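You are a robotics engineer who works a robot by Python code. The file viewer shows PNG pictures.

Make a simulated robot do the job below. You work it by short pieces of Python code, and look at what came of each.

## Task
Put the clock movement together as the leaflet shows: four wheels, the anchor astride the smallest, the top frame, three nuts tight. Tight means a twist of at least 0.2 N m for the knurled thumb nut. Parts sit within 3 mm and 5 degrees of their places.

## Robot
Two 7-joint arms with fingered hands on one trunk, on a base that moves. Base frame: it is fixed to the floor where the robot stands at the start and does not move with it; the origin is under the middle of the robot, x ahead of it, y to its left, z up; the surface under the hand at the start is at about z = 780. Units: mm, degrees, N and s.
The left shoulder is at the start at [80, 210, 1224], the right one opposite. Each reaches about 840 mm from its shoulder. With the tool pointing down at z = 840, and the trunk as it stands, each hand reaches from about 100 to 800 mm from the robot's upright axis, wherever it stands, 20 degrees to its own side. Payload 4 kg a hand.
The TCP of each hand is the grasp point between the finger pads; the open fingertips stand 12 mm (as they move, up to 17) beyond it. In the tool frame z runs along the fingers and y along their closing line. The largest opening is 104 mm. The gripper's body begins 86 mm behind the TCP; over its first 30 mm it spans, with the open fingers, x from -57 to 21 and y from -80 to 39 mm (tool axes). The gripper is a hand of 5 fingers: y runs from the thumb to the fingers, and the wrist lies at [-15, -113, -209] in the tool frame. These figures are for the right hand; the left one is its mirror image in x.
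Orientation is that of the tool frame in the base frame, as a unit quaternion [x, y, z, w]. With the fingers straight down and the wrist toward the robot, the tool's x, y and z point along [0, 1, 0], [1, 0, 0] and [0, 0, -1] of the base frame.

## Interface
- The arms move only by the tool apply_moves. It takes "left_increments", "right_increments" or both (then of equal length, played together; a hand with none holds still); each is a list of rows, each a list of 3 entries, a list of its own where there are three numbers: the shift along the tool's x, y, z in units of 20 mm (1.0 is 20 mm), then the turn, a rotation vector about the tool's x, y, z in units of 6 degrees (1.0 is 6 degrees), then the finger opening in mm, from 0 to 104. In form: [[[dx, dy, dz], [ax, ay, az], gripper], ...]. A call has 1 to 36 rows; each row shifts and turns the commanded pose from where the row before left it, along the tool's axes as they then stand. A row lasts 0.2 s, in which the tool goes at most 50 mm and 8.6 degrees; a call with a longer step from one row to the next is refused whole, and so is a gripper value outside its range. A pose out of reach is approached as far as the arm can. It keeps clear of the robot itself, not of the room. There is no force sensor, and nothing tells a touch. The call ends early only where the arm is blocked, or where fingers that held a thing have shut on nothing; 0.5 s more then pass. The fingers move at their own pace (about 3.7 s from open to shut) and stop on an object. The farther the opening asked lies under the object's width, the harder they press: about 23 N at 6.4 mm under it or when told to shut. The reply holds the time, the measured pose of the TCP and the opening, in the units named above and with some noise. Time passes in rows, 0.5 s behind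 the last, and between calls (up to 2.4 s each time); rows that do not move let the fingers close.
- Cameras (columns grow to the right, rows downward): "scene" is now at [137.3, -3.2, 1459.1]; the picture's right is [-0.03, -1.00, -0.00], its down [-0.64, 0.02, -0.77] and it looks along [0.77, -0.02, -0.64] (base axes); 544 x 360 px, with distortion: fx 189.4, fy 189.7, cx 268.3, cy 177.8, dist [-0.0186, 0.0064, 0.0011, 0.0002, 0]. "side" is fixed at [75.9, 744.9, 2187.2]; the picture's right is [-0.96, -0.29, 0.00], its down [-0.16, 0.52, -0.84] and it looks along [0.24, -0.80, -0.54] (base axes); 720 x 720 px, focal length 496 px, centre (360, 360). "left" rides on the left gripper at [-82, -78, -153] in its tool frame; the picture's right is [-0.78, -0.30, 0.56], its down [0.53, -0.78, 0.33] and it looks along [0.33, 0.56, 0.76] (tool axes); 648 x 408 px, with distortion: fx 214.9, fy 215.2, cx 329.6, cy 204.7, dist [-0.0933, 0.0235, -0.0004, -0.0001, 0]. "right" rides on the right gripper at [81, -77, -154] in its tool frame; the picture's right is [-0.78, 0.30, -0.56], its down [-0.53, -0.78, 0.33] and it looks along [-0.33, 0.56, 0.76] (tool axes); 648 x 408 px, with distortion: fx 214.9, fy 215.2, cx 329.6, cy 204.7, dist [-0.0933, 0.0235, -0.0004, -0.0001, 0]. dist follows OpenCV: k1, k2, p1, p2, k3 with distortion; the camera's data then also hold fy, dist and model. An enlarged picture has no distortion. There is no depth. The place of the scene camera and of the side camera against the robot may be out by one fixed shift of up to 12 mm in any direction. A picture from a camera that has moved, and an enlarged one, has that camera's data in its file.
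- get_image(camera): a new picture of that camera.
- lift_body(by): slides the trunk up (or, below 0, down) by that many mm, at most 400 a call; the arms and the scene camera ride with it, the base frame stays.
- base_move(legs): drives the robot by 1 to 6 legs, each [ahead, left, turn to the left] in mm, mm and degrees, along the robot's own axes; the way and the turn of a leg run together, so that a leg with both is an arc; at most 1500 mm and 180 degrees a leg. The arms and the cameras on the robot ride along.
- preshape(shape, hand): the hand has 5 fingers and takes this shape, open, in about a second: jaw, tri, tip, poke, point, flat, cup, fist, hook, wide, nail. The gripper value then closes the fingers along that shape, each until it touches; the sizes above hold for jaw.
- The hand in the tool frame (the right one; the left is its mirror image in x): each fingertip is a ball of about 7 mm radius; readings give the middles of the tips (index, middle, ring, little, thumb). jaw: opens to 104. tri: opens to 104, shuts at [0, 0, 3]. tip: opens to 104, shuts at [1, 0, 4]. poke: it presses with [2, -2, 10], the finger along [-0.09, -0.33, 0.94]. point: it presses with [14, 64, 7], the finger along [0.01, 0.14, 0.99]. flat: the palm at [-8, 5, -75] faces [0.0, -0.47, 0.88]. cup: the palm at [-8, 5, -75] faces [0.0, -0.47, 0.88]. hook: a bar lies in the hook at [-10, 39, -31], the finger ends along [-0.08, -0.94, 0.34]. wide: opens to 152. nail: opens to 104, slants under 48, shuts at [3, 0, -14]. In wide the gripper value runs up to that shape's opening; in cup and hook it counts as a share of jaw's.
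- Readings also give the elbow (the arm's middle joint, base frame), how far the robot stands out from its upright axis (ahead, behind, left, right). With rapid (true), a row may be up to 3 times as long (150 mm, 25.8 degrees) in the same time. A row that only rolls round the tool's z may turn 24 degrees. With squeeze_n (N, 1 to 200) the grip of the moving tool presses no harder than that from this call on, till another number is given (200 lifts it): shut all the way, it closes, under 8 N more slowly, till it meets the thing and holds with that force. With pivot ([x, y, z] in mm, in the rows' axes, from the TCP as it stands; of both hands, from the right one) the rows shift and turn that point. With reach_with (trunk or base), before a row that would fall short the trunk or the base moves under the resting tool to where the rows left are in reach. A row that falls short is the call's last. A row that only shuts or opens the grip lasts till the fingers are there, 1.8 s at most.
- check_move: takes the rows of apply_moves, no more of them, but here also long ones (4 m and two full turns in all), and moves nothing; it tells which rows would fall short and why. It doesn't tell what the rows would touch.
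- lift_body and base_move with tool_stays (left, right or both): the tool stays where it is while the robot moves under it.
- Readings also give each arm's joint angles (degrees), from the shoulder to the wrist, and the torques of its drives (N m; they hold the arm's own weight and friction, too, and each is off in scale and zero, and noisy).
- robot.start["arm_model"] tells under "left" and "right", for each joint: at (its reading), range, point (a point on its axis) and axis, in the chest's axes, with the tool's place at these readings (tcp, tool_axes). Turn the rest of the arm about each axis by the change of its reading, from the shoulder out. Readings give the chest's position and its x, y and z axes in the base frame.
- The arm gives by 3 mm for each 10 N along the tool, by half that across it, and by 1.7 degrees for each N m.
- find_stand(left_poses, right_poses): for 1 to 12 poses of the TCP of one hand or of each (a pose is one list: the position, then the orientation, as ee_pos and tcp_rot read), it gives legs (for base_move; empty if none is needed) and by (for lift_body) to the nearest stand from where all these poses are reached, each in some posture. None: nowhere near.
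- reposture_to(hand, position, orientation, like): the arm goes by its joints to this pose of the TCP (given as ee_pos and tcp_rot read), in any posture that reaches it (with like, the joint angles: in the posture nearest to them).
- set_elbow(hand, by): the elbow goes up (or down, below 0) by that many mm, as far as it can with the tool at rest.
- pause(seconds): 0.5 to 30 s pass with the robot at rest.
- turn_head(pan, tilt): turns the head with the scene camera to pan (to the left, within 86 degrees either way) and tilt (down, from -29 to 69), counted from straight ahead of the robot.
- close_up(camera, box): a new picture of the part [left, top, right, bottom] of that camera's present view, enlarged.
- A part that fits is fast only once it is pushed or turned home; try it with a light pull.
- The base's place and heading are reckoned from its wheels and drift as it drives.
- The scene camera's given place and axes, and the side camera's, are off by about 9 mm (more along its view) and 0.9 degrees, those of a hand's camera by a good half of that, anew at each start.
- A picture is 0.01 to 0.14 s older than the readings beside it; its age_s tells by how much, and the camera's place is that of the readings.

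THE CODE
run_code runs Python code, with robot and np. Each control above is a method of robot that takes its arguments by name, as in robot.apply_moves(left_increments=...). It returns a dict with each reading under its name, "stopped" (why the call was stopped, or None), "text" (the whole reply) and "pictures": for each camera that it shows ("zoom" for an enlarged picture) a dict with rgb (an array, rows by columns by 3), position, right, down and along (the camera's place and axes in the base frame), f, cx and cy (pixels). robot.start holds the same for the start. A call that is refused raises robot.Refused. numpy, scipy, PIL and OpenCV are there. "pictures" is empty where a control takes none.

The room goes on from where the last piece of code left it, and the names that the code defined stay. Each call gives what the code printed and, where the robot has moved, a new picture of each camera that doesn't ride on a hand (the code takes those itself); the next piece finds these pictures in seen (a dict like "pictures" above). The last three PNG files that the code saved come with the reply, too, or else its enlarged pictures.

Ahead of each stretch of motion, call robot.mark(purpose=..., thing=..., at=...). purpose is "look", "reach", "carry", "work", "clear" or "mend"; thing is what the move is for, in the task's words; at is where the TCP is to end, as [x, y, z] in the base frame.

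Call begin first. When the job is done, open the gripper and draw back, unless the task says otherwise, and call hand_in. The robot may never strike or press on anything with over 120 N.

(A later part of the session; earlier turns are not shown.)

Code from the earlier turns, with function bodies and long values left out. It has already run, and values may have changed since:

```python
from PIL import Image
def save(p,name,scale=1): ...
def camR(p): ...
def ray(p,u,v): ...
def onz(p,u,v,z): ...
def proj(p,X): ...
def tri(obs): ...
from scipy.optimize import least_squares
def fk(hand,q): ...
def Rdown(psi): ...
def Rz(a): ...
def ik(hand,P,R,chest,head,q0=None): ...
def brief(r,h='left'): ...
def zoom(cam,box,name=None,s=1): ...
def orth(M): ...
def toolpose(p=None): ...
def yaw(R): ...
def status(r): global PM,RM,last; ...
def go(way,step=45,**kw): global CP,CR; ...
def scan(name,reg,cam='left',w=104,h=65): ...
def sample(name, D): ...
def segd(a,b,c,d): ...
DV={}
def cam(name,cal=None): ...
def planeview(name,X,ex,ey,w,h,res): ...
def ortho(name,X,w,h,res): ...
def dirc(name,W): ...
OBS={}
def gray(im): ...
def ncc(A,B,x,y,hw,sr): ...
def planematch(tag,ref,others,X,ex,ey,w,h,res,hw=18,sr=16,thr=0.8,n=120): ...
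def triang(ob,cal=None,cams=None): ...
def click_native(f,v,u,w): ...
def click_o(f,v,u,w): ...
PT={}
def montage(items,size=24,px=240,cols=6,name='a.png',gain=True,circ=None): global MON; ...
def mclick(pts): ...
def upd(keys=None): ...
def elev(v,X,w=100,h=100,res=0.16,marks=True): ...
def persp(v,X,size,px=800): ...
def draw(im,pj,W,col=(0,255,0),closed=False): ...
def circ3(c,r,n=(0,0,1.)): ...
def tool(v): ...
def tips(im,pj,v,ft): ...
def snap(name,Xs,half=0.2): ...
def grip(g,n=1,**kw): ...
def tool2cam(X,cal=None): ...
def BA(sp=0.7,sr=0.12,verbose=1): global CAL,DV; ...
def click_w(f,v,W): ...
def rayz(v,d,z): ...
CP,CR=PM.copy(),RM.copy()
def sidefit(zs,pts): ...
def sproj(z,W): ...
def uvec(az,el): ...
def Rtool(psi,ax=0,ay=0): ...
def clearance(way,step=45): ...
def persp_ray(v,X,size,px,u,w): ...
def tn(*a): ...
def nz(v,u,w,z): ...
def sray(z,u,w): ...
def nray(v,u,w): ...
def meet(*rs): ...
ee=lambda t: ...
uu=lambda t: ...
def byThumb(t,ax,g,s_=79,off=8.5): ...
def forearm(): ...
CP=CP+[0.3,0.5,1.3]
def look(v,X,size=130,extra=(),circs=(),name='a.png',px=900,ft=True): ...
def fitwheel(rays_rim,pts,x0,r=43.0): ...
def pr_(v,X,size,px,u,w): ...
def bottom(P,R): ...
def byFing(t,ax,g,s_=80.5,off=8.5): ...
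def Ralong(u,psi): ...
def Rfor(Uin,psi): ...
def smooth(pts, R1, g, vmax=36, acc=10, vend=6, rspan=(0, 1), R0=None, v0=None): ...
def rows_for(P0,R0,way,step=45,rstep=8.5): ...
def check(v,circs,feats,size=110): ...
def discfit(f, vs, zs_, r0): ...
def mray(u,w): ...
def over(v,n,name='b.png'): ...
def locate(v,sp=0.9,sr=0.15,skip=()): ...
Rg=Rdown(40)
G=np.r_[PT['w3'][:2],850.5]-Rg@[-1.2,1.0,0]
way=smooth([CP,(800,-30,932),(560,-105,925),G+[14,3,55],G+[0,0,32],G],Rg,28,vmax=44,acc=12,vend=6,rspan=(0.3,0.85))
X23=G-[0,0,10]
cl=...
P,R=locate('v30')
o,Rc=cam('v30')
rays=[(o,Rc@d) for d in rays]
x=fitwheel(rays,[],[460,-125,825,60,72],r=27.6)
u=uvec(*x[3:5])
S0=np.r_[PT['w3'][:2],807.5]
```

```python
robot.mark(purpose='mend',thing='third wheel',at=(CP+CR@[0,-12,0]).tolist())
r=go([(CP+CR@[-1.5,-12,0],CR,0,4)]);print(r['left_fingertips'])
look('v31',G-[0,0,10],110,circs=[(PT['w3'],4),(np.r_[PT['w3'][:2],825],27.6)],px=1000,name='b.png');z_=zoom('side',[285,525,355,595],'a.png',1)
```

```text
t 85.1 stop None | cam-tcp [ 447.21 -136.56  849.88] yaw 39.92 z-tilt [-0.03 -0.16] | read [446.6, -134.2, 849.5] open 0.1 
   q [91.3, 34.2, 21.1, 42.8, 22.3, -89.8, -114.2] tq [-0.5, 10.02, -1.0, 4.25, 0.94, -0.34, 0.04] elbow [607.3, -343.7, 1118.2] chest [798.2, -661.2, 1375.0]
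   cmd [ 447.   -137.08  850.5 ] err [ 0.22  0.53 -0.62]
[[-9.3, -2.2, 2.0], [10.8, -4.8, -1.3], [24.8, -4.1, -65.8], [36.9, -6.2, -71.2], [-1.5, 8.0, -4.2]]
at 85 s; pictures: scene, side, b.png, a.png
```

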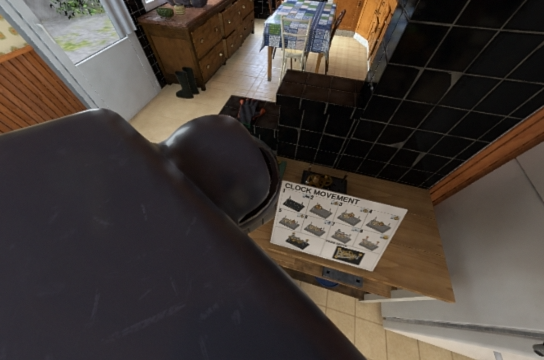

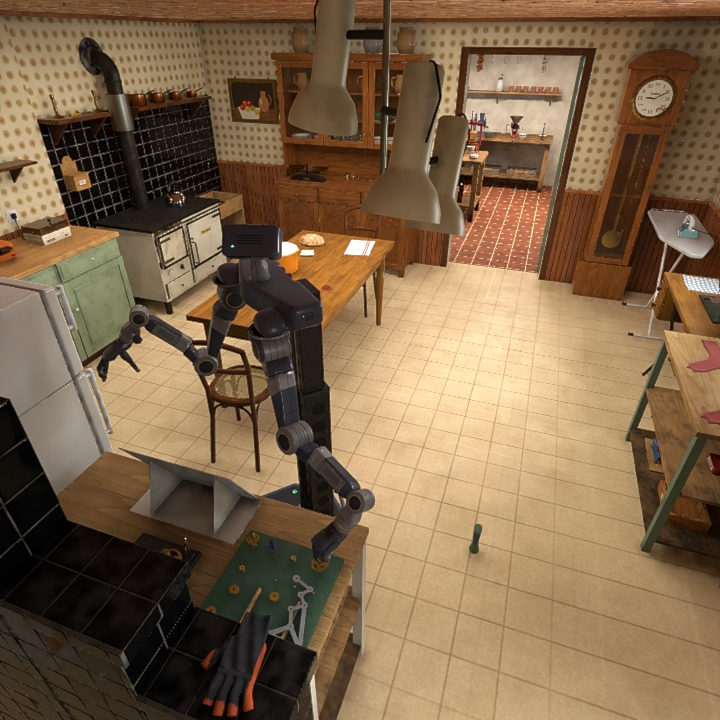

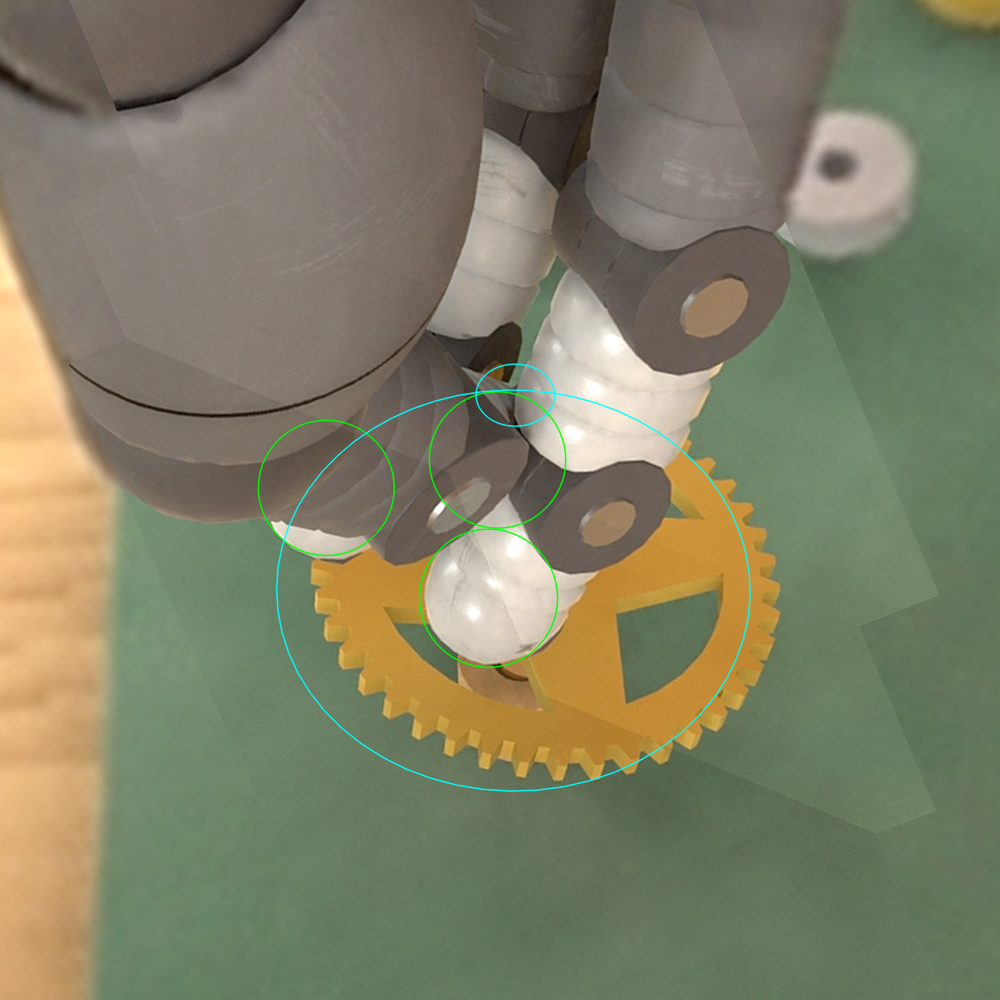

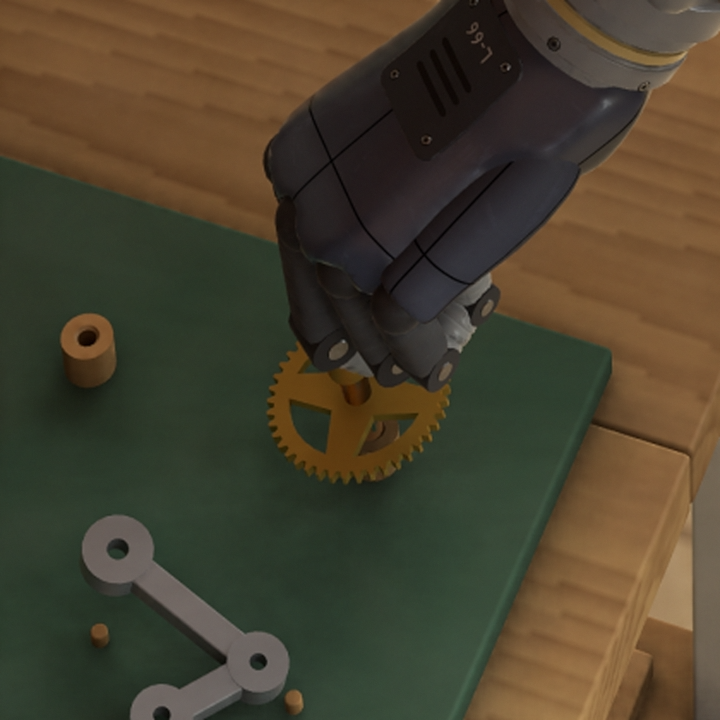

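```python
B=CP+CR@[0,-15,0]
robot.mark(purpose='mend',thing='third wheel',at=(G+[0,0,34]).tolist())
r=go([(CP+CR@[0,-8,0],CR,0),(B,CR,6),(B+[0,0,8],CR,6),(B+[0,0,22],CR,6),(B+CR@[0,4,0]+[0,0,36],CR,6),(G+[0,0,36],CR,26,14)]);print(r['left_fingertips'])
look('v32',G-[0,0,10],110,circs=[(PT['w3'],4),(np.r_[PT['w3'][:2],825],27.6)],px=1000,name='b.png',extra=[PT['esc'],PT['anch'],PT['sock1']]);z_=zoom('side',[285,525,355,595],'c.png',1)
montage([(f,'v32') for f in ('w3','esc','anch','sock1')],px=240,cols=4,circ=[2,4,6.5])
```

```text
t 85.5 stop stopped in row 1 (left hand): the held thing left the tool; the commanded pose is now the measured one | cam-tcp [ 444.46 -138.9   849.59] yaw 40.01 z-tilt [-0.01 -0.26] | read [444.9, -137.6, 851.1] open 0.1 
   q [91.8, 34.3, 21.1, 42.6, 22.1, -90.0, -114.6] tq [-0.09, 11.04, -0.9, 3.89, 0.78, -0.3, -0.01] elbow [606.6, -343.4, 1115.6] chest [798.3, -661.6, 1375.1]
   cmd [ 455.23 -128.22  886.5 ] err [-10.77 -10.68 -36.91]
clock: 85.5
left_ee_pos: [444.9, -137.6, 851.1]
left_tcp_rot: [0.422, 0.907, -0.002, 0.0]
left_opening: 0.1
left_shape: tri
left_fingertips: [[-9.4, 0.4, 3.0], [9.7, -7.2, -2.9], [25.4, -4.3, -68.6], [36.2, -4.7, -71.3], [-0.6, 6.2, -2.9]]
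left_joint angles: [91.8, 34.3, 21.1, 42.6, 22.1, -90.0, -114.6]
left_joint torques: [-0.09, 11.04, -0.9, 3.89, 0.78, -0.3, -0.01]
left_elbow: [606.6, -343.4, 1115.6]
right_ee_pos: [1349.9, -479.8, 1130.4]
right_tcp_rot: [0.393, 0.919, -0.001, -0.001]
right_opening: 103.5
right_shape: jaw
right_fingertips: [[6.2, 58.0, 3.0], [-10.1, 59.1, 4.4], [-28.6, 59.4, -0.4], [-43.7, 56.6, -18.9], [0.6, -59.3, 1.7]]
right_joint angles: [5.1, 32.2, 5.7, 103.9, 3.6, -99.6, -9.1]
right_joint torques: [-0.09, 10.33, 0.52, 5.85, 0.1, 0.95, -0.03]
right_elbow: [1113.2, -671.1, 1113.2]
left joints allow a turn about the tool's z of: [40.0, -240.0]
trunk travel left (down, up): [-750.0, 90.0]
robot x, y, heading: [797.3, -664.5, 43.7]
stands out: [603.0, 270.0, 694.0, 312.0]
chest position: [798.3, -661.6, 1375.1]
chest axes: [[0.7225, 0.6914, -0.0014], [-0.6914, 0.7225, -0.001], [0.0003, 0.0017, 1.0]]
head pan, tilt: [58.1, 56.1]
stopped in row 1 (left hand): the held thing left the tool; the commanded pose is now the measured one
[[-9.4, 0.4, 3.0], [9.7, -7.2, -2.9], [25.4, -4.3, -68.6], [36.2, -4.7, -71.3], [-0.6, 6.2, -2.9]]
at 86 s; pictures: scene, side, b.png, c.png, a.png
```

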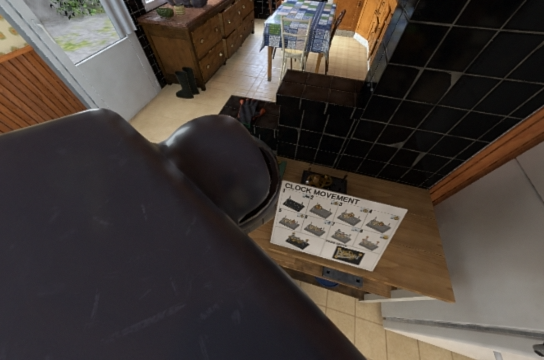

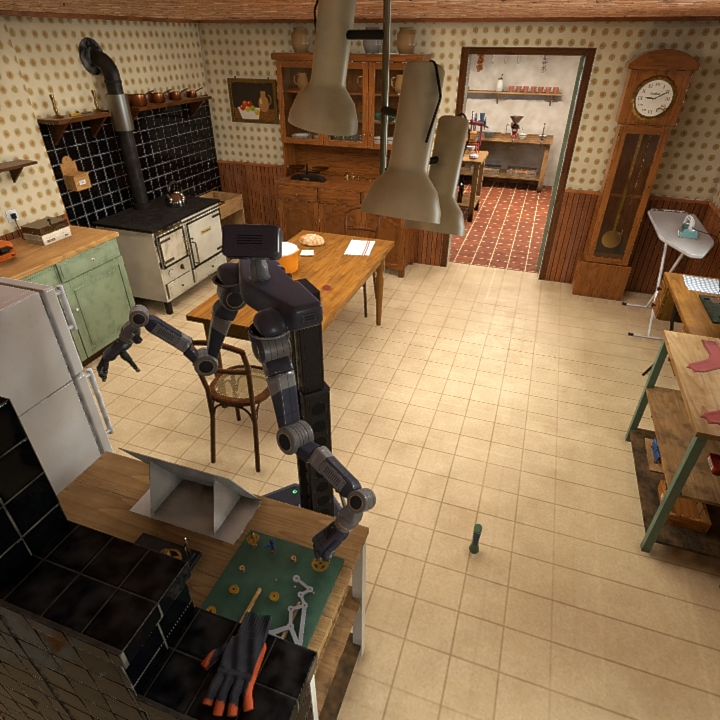

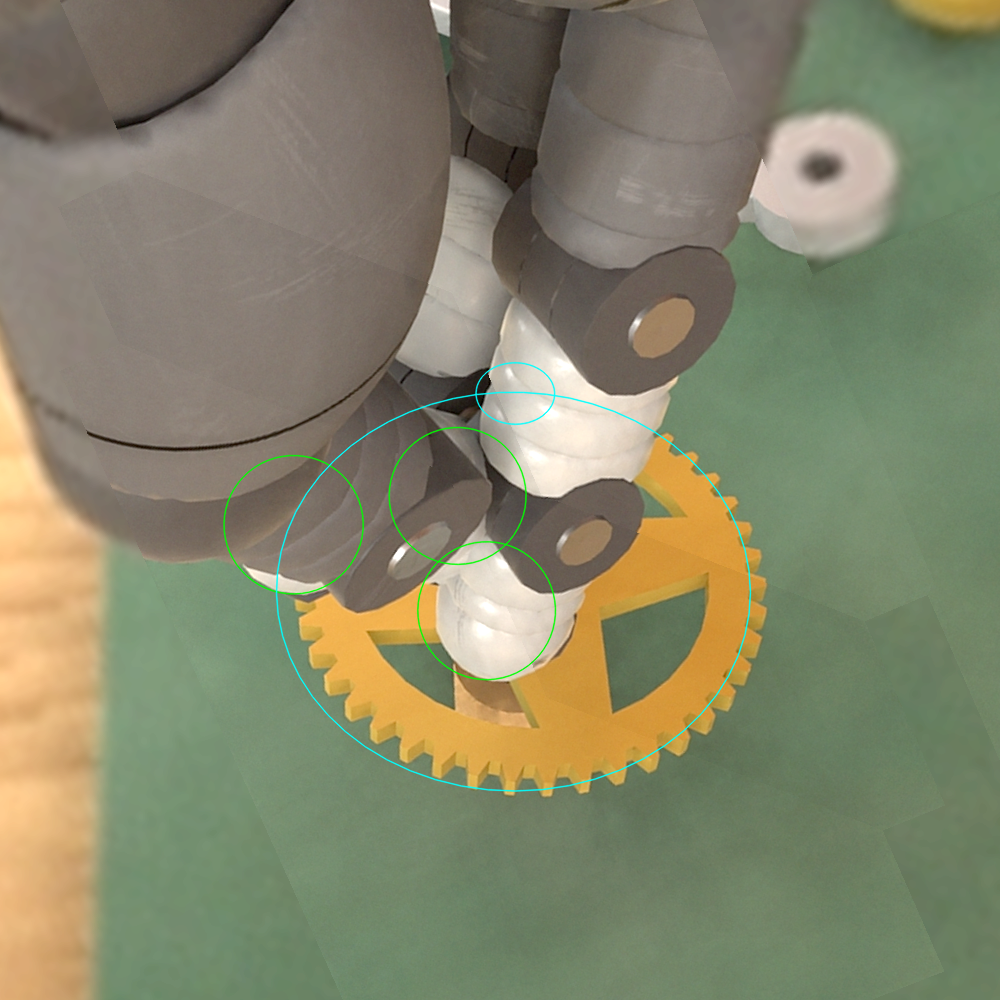

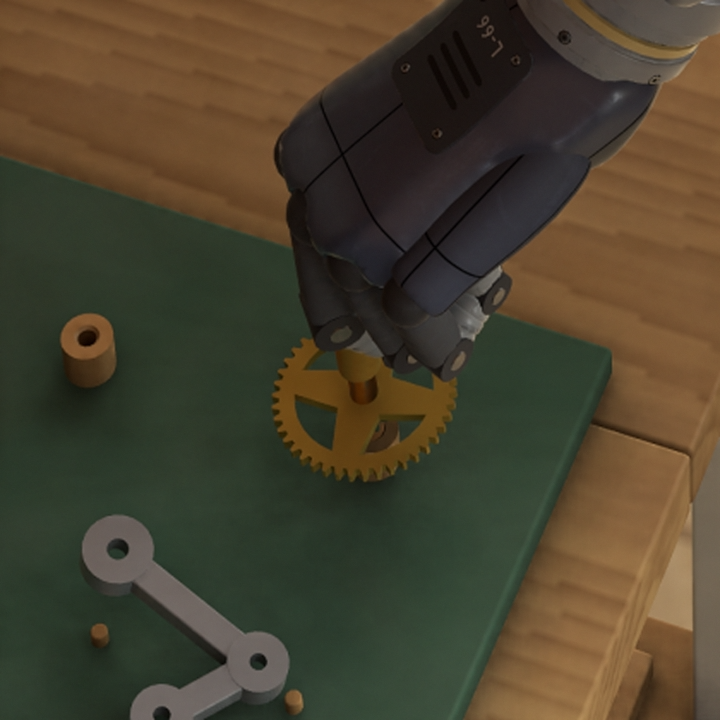

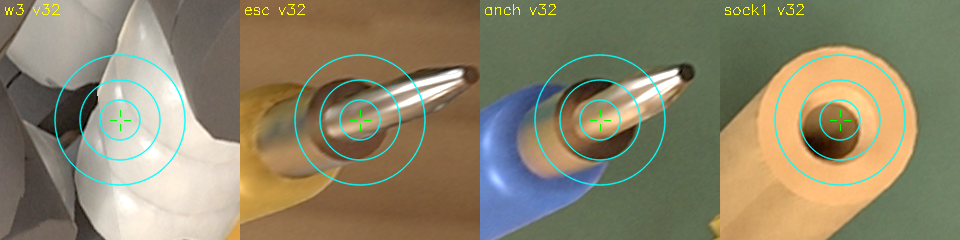

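```python
mclick([(355,120),(597,120),(838,126)]);P,R=locate('v32');CP,CR=P-[0,0.4,0],Rdown(40)
def go(way,step=45,**kw):
    global CP,CR
    rows,poses=rows_for(CP,CR,way,step)
    r=robot.apply_moves(left_increments=rows,**kw);CP,CR=poses[-1];status(r);print('   cmd',CP,'err',PM-CP)
    if r['stopped']: CP,CR=PM.copy(),RM.copy();print('   CP reset')
    return r
B=CP+CR@[0,-14,0]
r=go([(CP+CR@[0,-8,0],CR,0),(B,CR,6),(B+[0,0,8],CR,6),(B+[0,0,22],CR,6),(B+CR@[0,4,0]+[0,0,36],CR,6),(G+[0,0,36],CR,26,14)]);print(r['left_fingertips'])
look('v33',G-[0,0,10],110,circs=[(PT['w3'],4),(np.r_[PT['w3'][:2],825],27.6)],px=1000,name='b.png',extra=[PT['esc'],PT['anch'],PT['sock1']]);z_=zoom('side',[285,525,355,595],'c.png',1)
montage([(f,'v33') for f in ('w3','esc','anch','sock1')],px=240,cols=4,circ=[2,4,6.5])
```

```text
locate v32 [ 0.12  0.04 -0.13] [-0.13  0.06  0.24] {'anch': 0.9, 'esc': 0.2, 'sock1': 0.9}
t 87.5 stop None | cam-tcp [ 456.17 -127.52  886.63] yaw 39.91 z-tilt [-0.12 -0.34] | read [455.4, -126.1, 886.6] open 25.1 
   q [88.3, 32.9, 21.2, 52.0, 23.4, -95.6, -109.0] tq [0.28, 10.92, -0.83, 4.01, 0.94, -0.18, -0.03] elbow [619.6, -344.4, 1115.3] chest [798.6, -661.3, 1375.1]
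   cmd [ 455.23 -128.22  886.5 ] err [0.95 0.71 0.13]
[[-8.8, 19.8, 4.7], [9.2, 20.5, 3.6], [25.2, -6.3, -56.2], [37.3, -7.4, -62.2], [0.3, -20.2, 3.0]]
at 88 s; pictures: scene, side, b.png, c.png, a.png
```

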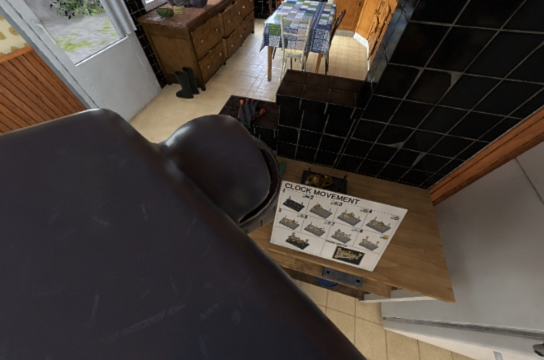

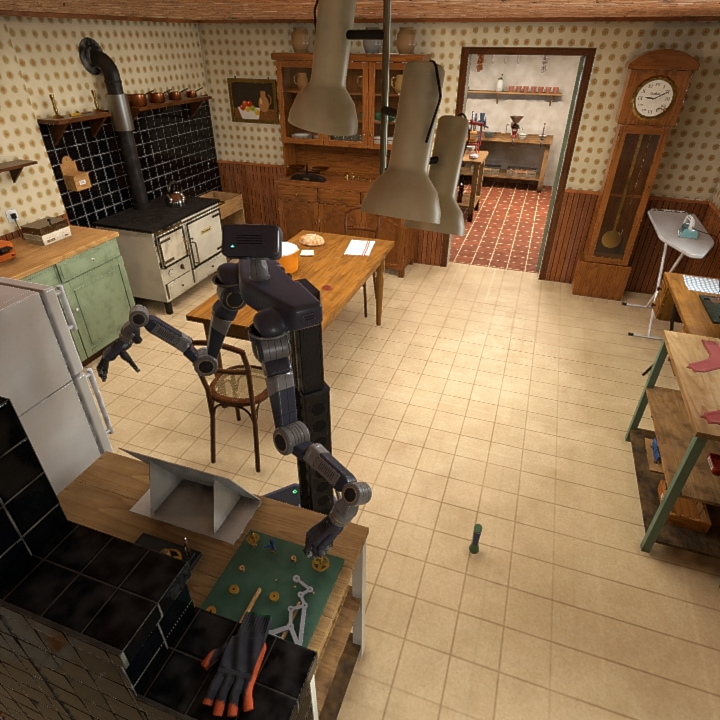

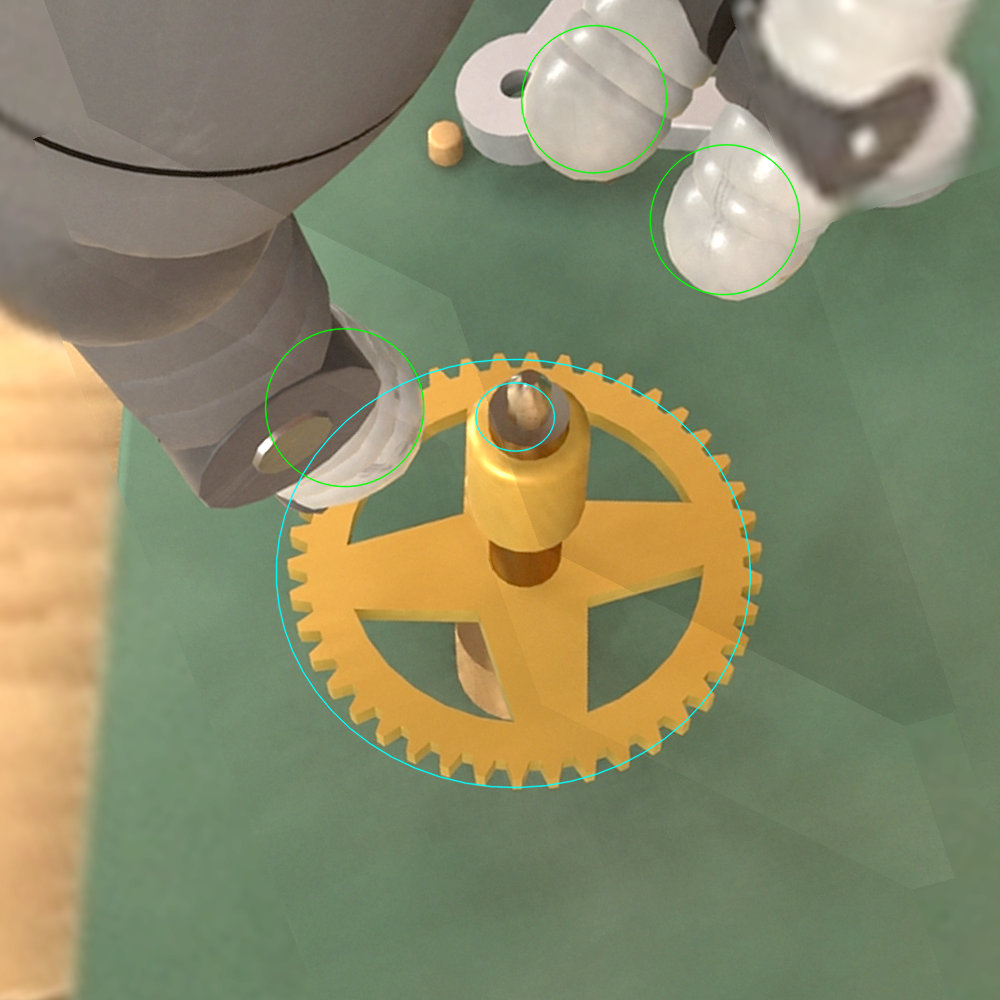

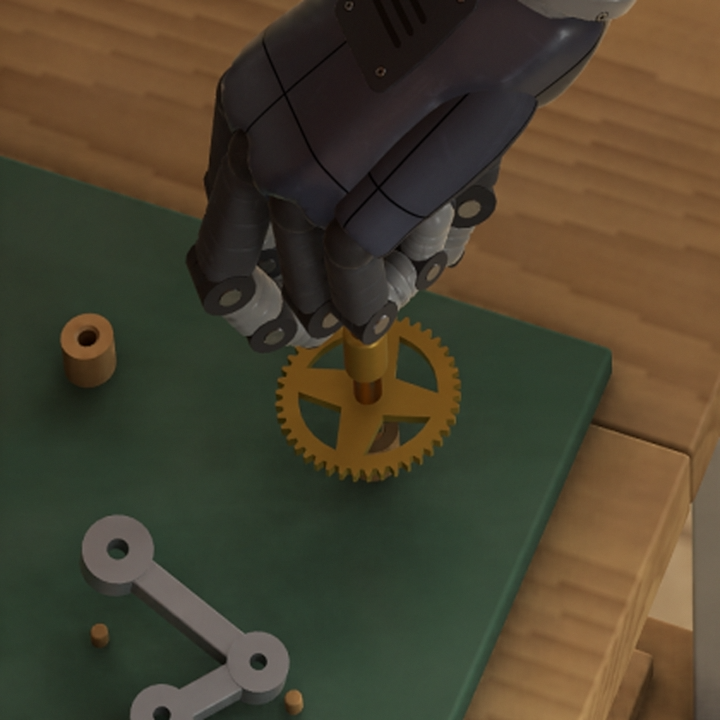

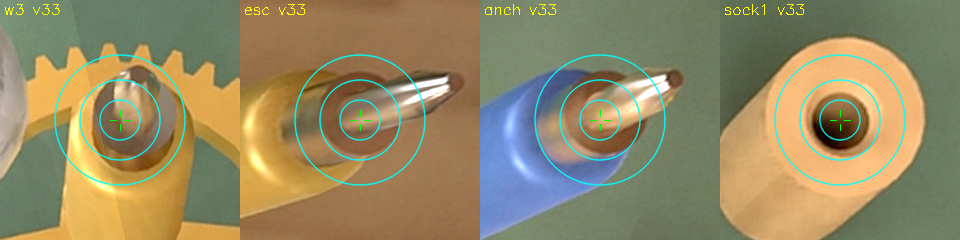

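```python
mclick([(367,115),(606,115),(846,117)]);P,R=locate('v33');top=rayz('v33',mray(134,116),859.1);print(top,P-CP)
PT['w3']=top;G=np.r_[top[:2],850.8]-Rg@[-1.0,1.4,0]-np.r_[(P-CP)[:2],0]*0.6
robot.mark(purpose='reach',thing='third wheel',at=G.tolist())
r=go([(G+[0,0,22],CR,26),(G+[0,0,8],CR,26),(G+[0,0,2],CR,26),(G,CR,26),(G,CR,5.5)]);print(r['left_fingertips'])
look('v34',G-[0,0,10],110,circs=[(PT['w3'],4),(np.r_[PT['w3'][:2],825],27.6)],px=1000,name='b.png',extra=[PT['esc'],PT['anch'],PT['sock1']])
montage([(f,'v34') for f in ('w3','esc','anch','sock1')],px=240,cols=4,circ=[2,4,6.5])
```

```text
locate v33 [ 0.01  0.05 -0.04] [-0.41 -0.28  0.05] {'anch': 0.4, 'esc': 0.1, 'sock1': 0.3}
[ 457.68 -128.23  859.1 ] [0.48 0.44 0.18]
t 90.0 stop None | cam-tcp [ 456.11 -126.96  850.58] yaw 40.01 z-tilt [-0.11 -0.21] | read [455.5, -127.6, 851.5] open 6.7 
   q [89.6, 33.5, 21.1, 44.0, 22.9, -89.4, -112.7] tq [-0.12, 10.65, -0.8, 4.46, 0.89, -0.29, 0.01] elbow [611.2, -341.0, 1115.7] chest [798.3, -661.3, 1375.1]
   cmd [ 455.68 -128.62  850.8 ] err [ 0.43  1.67 -0.22]
[[-8.6, 8.1, 3.7], [9.6, 10.0, 2.2], [24.8, -6.3, -58.8], [35.8, -7.7, -65.3], [0.6, -9.2, 2.3]]
at 90 s; pictures: scene, side, b.png, a.png
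```

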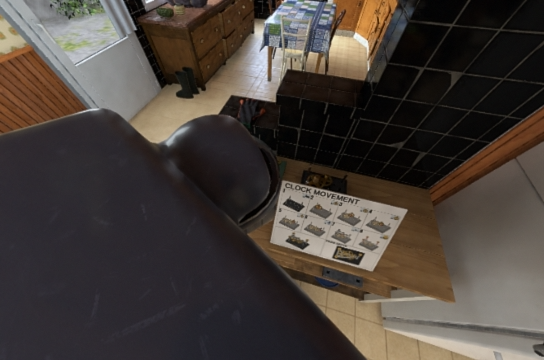

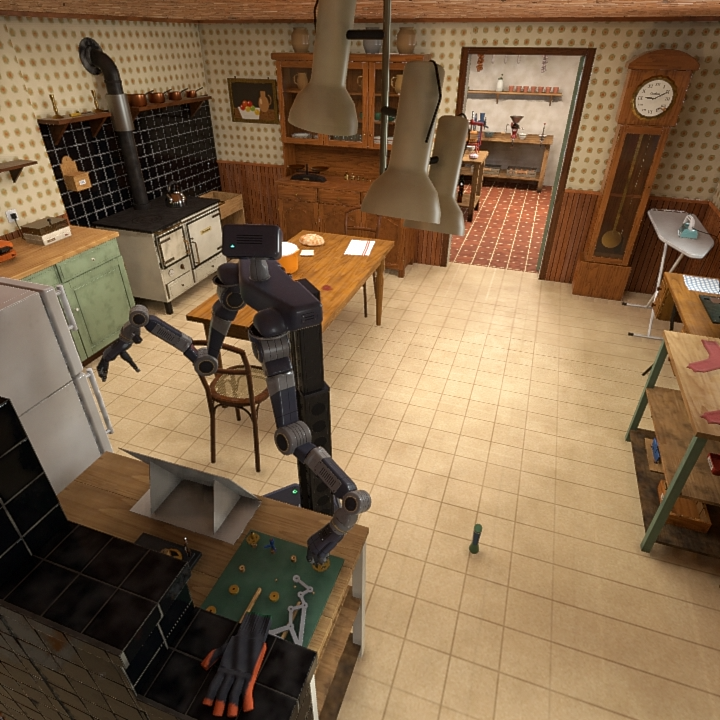

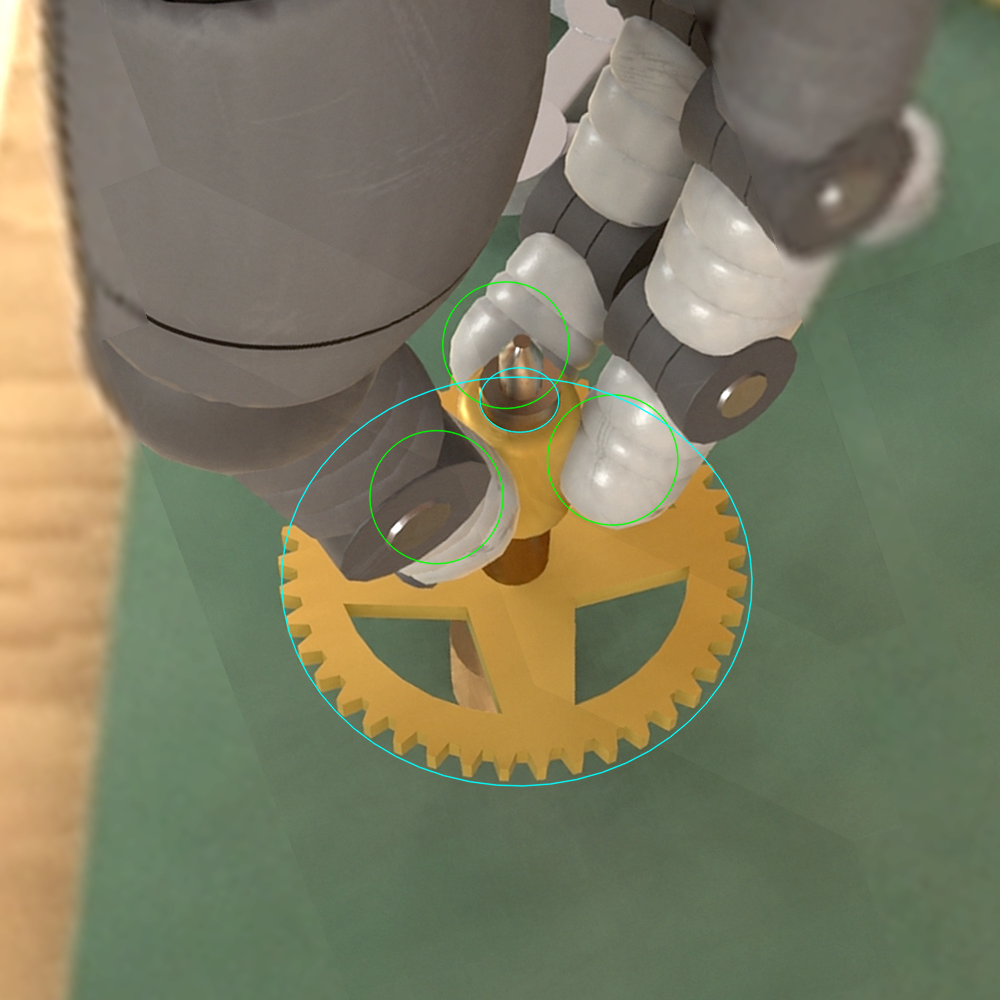

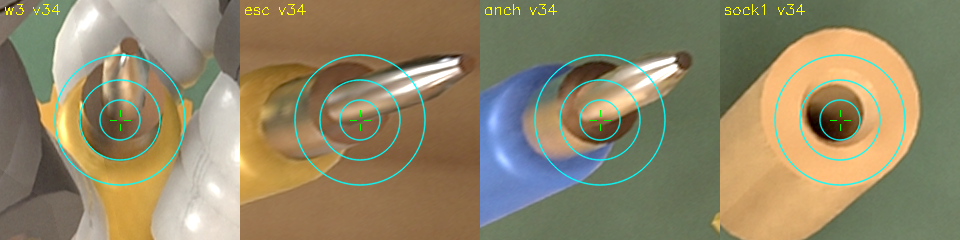

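```python
mclick([(353,103),(598,102),(841,107)]);P,R=locate('v34')
top=rayz('v34',mray(120,101),859.0);bot=np.r_[PT['w3'][:2]-[0.3,0.1],807.4]
Sin=R.T@(bot-P);Uin=R.T@(top-bot);Uin/=np.linalg.norm(Uin);print(Sin,Uin,R.T@(top-P))
Rp=Rfor(Uin,0);Pp=PT['b3']-Rp@Sin-[0,0.6,0];GR=5.5
way=smooth([CP,CP+[0,0,16],CP+[0,0,28],CP+[40,20,62],(640,-45,925),(830,-18,960),Pp+[-40,4,96],Pp+[0,-1,60],Pp+[0,0,14]],Rp,GR,vmax=30,acc=5,vend=3,rspan=(0.1,0.7))
o=clearance(way+[(Pp,Rp,4)])
if max(a[2] for a in o)==0 and min(a[0] for a in o)>62:
    robot.mark(purpose='carry',thing='third wheel',at=Pp.tolist())
    r=go(way);print(forearm(),r['left_fingertips'])
    check('v35',[(17.7,27.6),(51.7,4)],('b3','b4','b5','pA','pB','pC','t1','t2'))
```

```text
locate v34 [ 0.01 -0.   -0.17] [-0.59 -1.36  0.46] {'anch': 1.3, 'esc': 0.7, 'sock1': 0.8}
[-0.92  1.31 43.66] [ 0.01  0.01 -1.  ] [-0.24  1.86 -7.95]
28 rows; min forearm 68 min cam 92 max ik err 0 min elbow angle 34
t 95.8 stop None | cam-tcp [985.26 -26.35 875.61] yaw -0.01 z-tilt [0.74 0.55] | read [984.1, -23.9, 876.1] open 6.9 
   q [25.2, 38.5, 3.9, 39.5, 36.0, -68.7, -83.2] tq [-0.34, 11.93, -0.42, 5.07, 0.95, 0.17, 0.04] elbow [773.6, -296.2, 1129.5] chest [799.1, -659.3, 1375.0]
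   cmd [985.23 -26.12 876.57] err [ 0.03 -0.23 -0.96]
71 [[-9.4, 9.2, 4.0], [9.7, 10.0, 3.7], [25.4, -7.6, -59.1], [35.4, -9.0, -63.8], [0.1, -11.6, 3.5]]
at 96 s; pictures: scene, side, b.png, a.png
```

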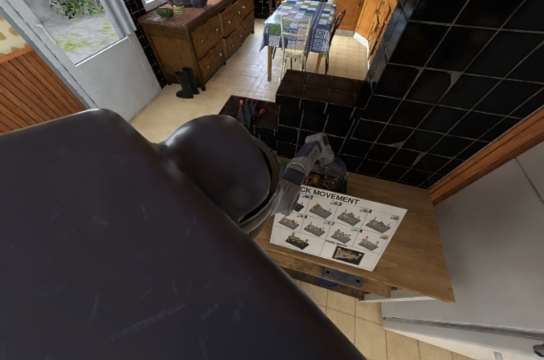

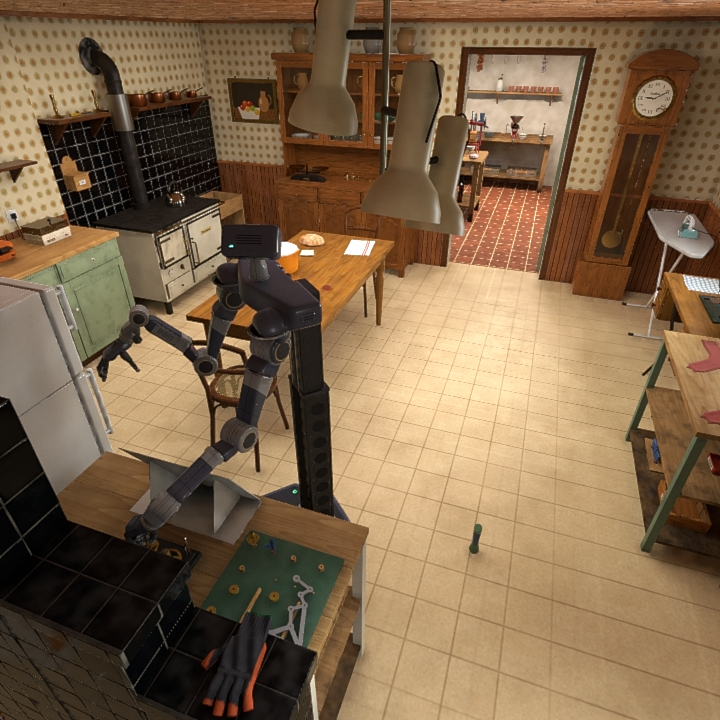

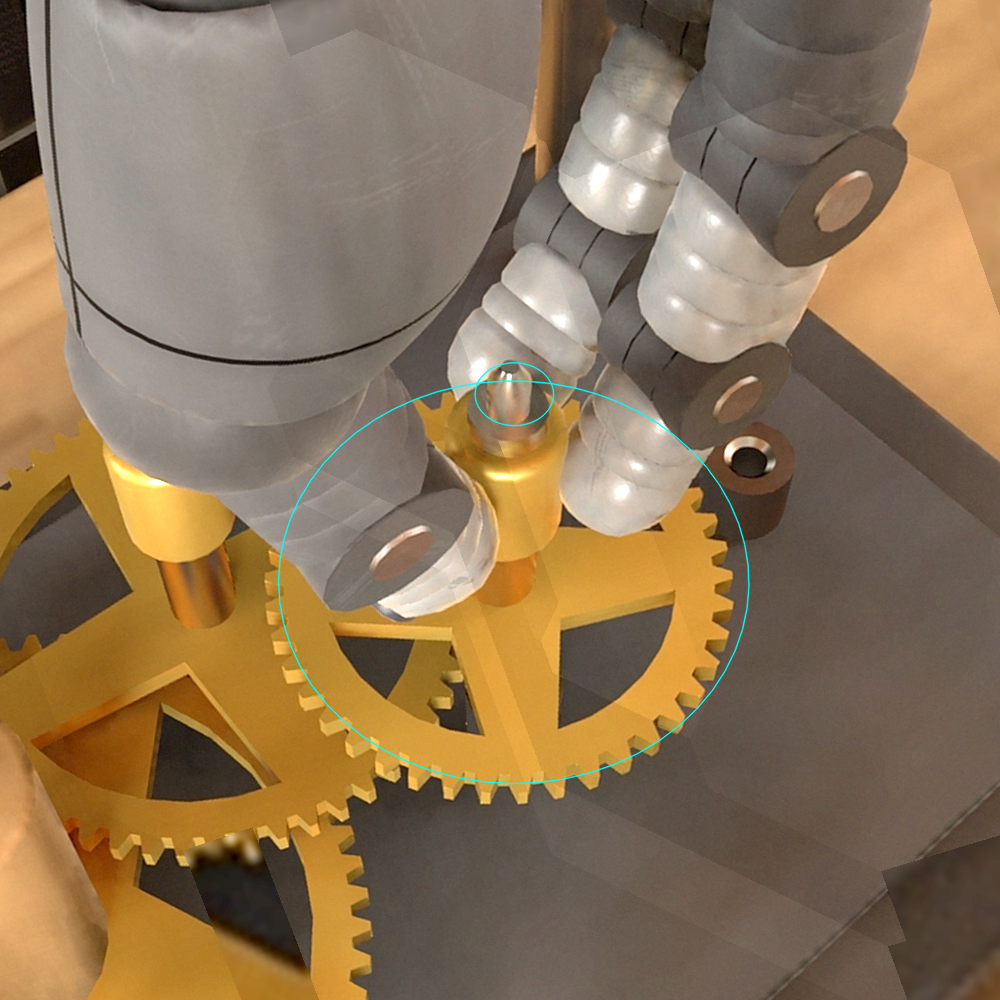

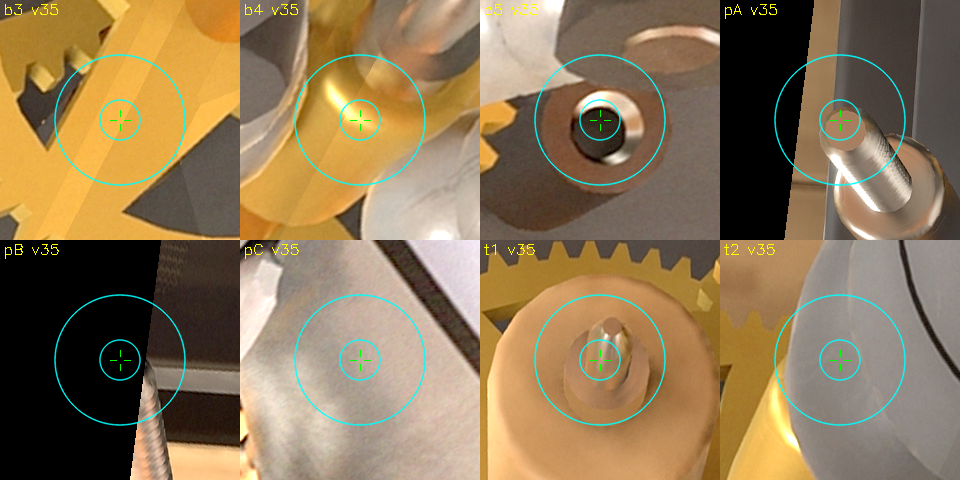

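```python
mclick([(607,128),(843,130),(606,369)])
def held(v,cl,h,r_,b,X=None):
    global Uin,Sin
    X=PM-[0,0,10] if X is None else X
    rays=[persp_ray(v,X,110,1000,*q) for q in cl]
    P,R=locate(v);o,Rc=cam(v);rays=[(o,Rc@d) for d in rays]
    x=fitwheel(rays[:-2],[(rays[-2],58.4-h),(rays[-1],51.7-h)],np.r_[P+R@(Sin+h*Uin),100,87],r=r_)
    u=uvec(*x[3:5]);tip=x[:3]-(h+10)*u-PT[b];print('tip',tip,'top',x[:3]+(51.7-h)*u-PT[b],'hand',P-CP)
    Uin=R.T@u;Sin=R.T@(x[:3]-h*u-P);print('in hand',Sin,Uin,'grip point',Sin+40*Uin)
    im,pj=persp(v,x[:3]+[0,0,5],75,1000)
    for a,rr in [(0,r_),(0,4),(51.7-h,4),(-h-10,1)]: draw(im,pj,circ3(x[:3]+a*u,rr,u),(0,255,255))
    draw(im,pj,circ3(PT[b],3.85));Image.fromarray(im).save('a.png');return tip,u
tip,u=held('v35',[(699,491),(724,545),(734,604),(727,662),(698,715),(653,756),(592,779),(521,789),(451,784),(385,762),(327,721),(287,671),(268,614),(267,583),(508,368),(508,410)],17.7,27.6,'b3')
```

```text
locate v35 [ 0.    0.03 -0.02] [-0.41  1.08 -0.38] {'pA': 0.7, 'b5': 0.6, 't1': 1.2}
[985.57 -25.1  846.67 170.83  91.22] [ 0.08  0.37  0.17  0.46  0.71  0.68  0.13  0.52  0.51  0.36  0.24  0.15  0.36  0.37 -0.09 -0.19 -0.15  0.1  -0.23 -0.06]
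tip [-2.02  0.87  0.06] top [-0.72  0.66 61.74] hand [-0.42  0.83 -1.38]
in hand [-0.19 -0.19 46.22] [ 0.01  0.03 -1.  ] grip point [0.06 1.15 6.24]
at 96 s; pictures: a.png
```

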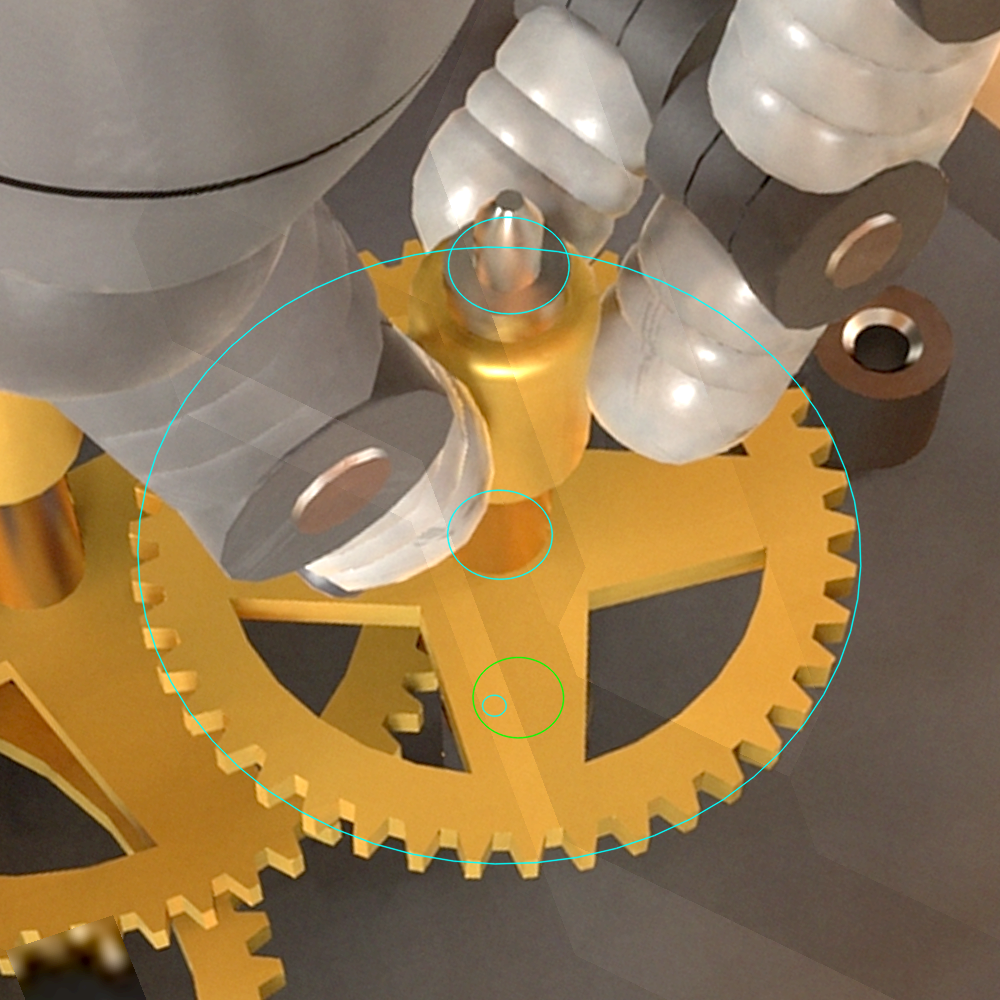

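```python
def insert(dxy,depth):
    t0=np.array(last['left_joint torques']);A=CP+np.r_[dxy,0]
    r=go([(A+[0,0,0.2],CR,GR),(A-[0,0,0.3],CR,GR),(A-[0,0,depth-5.5],CR,GR,1.7)]);t=np.array(r['left_joint torques'])-t0
    print('dtq',t)
    if t[3]>-0.55 and t[1]>-1.2:
        r=go([(A-[0,0,depth],CR,GR,1.9)]);print('dtq',np.array(r['left_joint torques'])-t0)
robot.mark(purpose='carry',thing='third wheel',at=(CP+[2.2,-1.1,-10.3]).tolist())
insert([2.2,-1.2],10.3)
check('v36',[(17.7,27.6),(51.7,4)],('b5','pA','t1','t3'));print(last['left_fingertips'])
```

```text
t 97.3 stop None | cam-tcp [987.73 -26.27 871.05] yaw -0.03 z-tilt [0.79 0.59] | read [988.9, -26.2, 871.1] open 5.5 
   q [24.9, 38.7, 3.9, 38.2, 36.1, -67.6, -83.6] tq [-0.21, 12.58, -0.4, 4.95, 0.97, 0.15, 0.02] elbow [775.8, -298.3, 1127.2] chest [799.1, -659.4, 1375.0]
   cmd [987.43 -27.32 871.77] err [ 0.3   1.05 -0.72]
dtq [ 0.13  0.65  0.02 -0.12  0.02 -0.02 -0.02]
t 98.5 stop None | cam-tcp [987.41 -26.39 864.77] yaw -0.01 z-tilt [0.83 0.58] | read [987.8, -25.6, 865.4] open 6.5 
   q [24.9, 39.0, 4.1, 36.8, 36.4, -66.7, -84.4] tq [-0.52, 12.94, -0.33, 4.77, 1.0, 0.21, -0.02] elbow [775.2, -293.5, 1130.7] chest [799.1, -659.3, 1375.0]
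   cmd [987.43 -27.32 866.27] err [-0.03  0.93 -1.49]
dtq [-0.18  1.01  0.09 -0.3   0.05  0.04 -0.06]
[[-8.7, 8.3, 4.5], [9.7, 10.0, 3.7], [25.0, -6.7, -57.9], [35.7, -7.4, -63.9], [-0.6, -11.8, 2.6]]
at 98 s; pictures: scene, side, b.png, a.png
```

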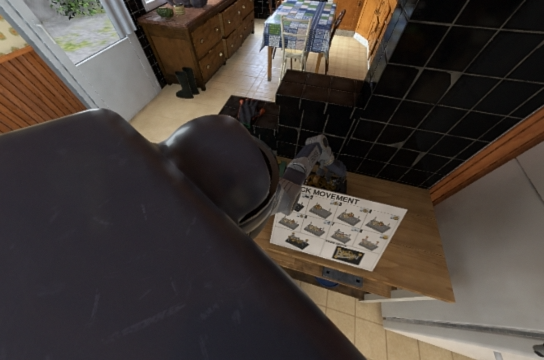

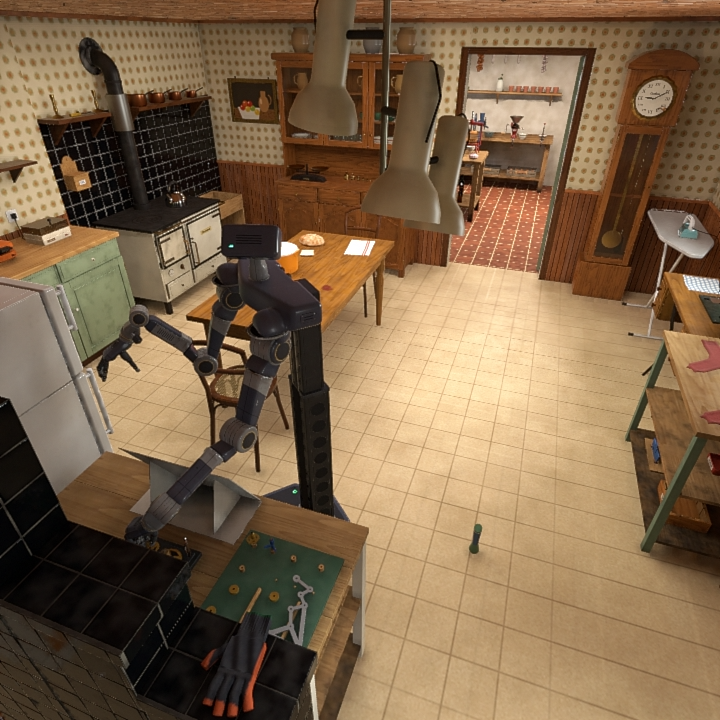

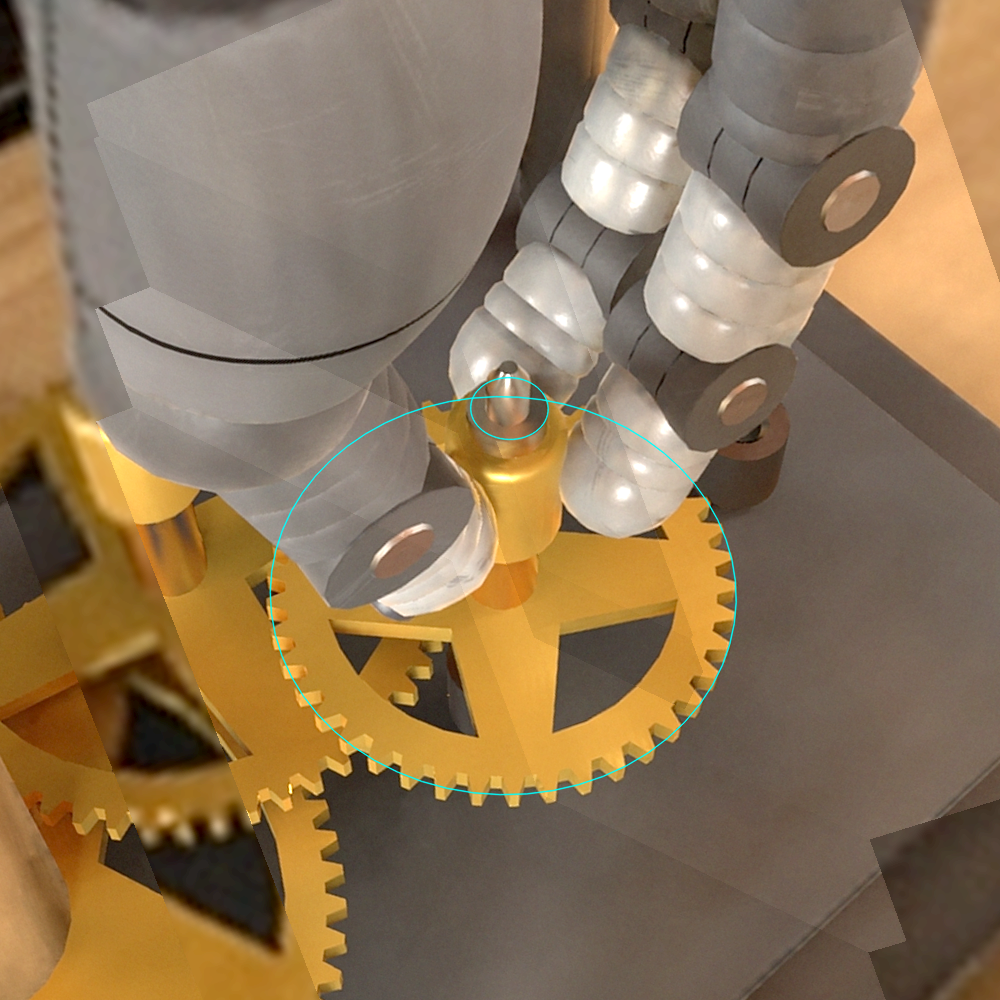

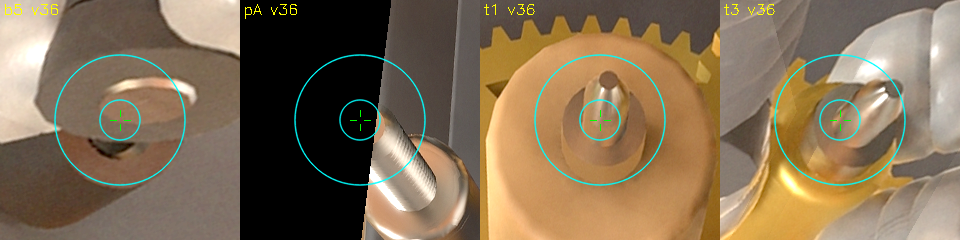

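```python
robot.mark(purpose='clear',thing='third wheel',at=[965,-20,925])
r=go([(CP,CR,19)]+smooth([CP,CP+[0,0,32],(965,-20,925)],Rdown(2),19,vmax=30,acc=10,vend=6))
over('v37',3)
```

```text
t 100.8 stop None | cam-tcp [965.25 -18.72 923.7 ] yaw 2.09 z-tilt [ 0.04 -0.04] | read [964.6, -19.0, 924.3] open 17.7 
   q [27.3, 37.5, 3.7, 50.5, 33.7, -77.5, -76.5] tq [0.07, 11.46, -0.42, 4.78, 0.85, 0.15, 0.0] elbow [764.7, -298.3, 1125.3] chest [798.9, -659.4, 1375.0]
   cmd [965. -20. 925.] err [ 0.25  1.28 -1.3 ]
at 101 s; pictures: scene, side, a.png, b.png
```

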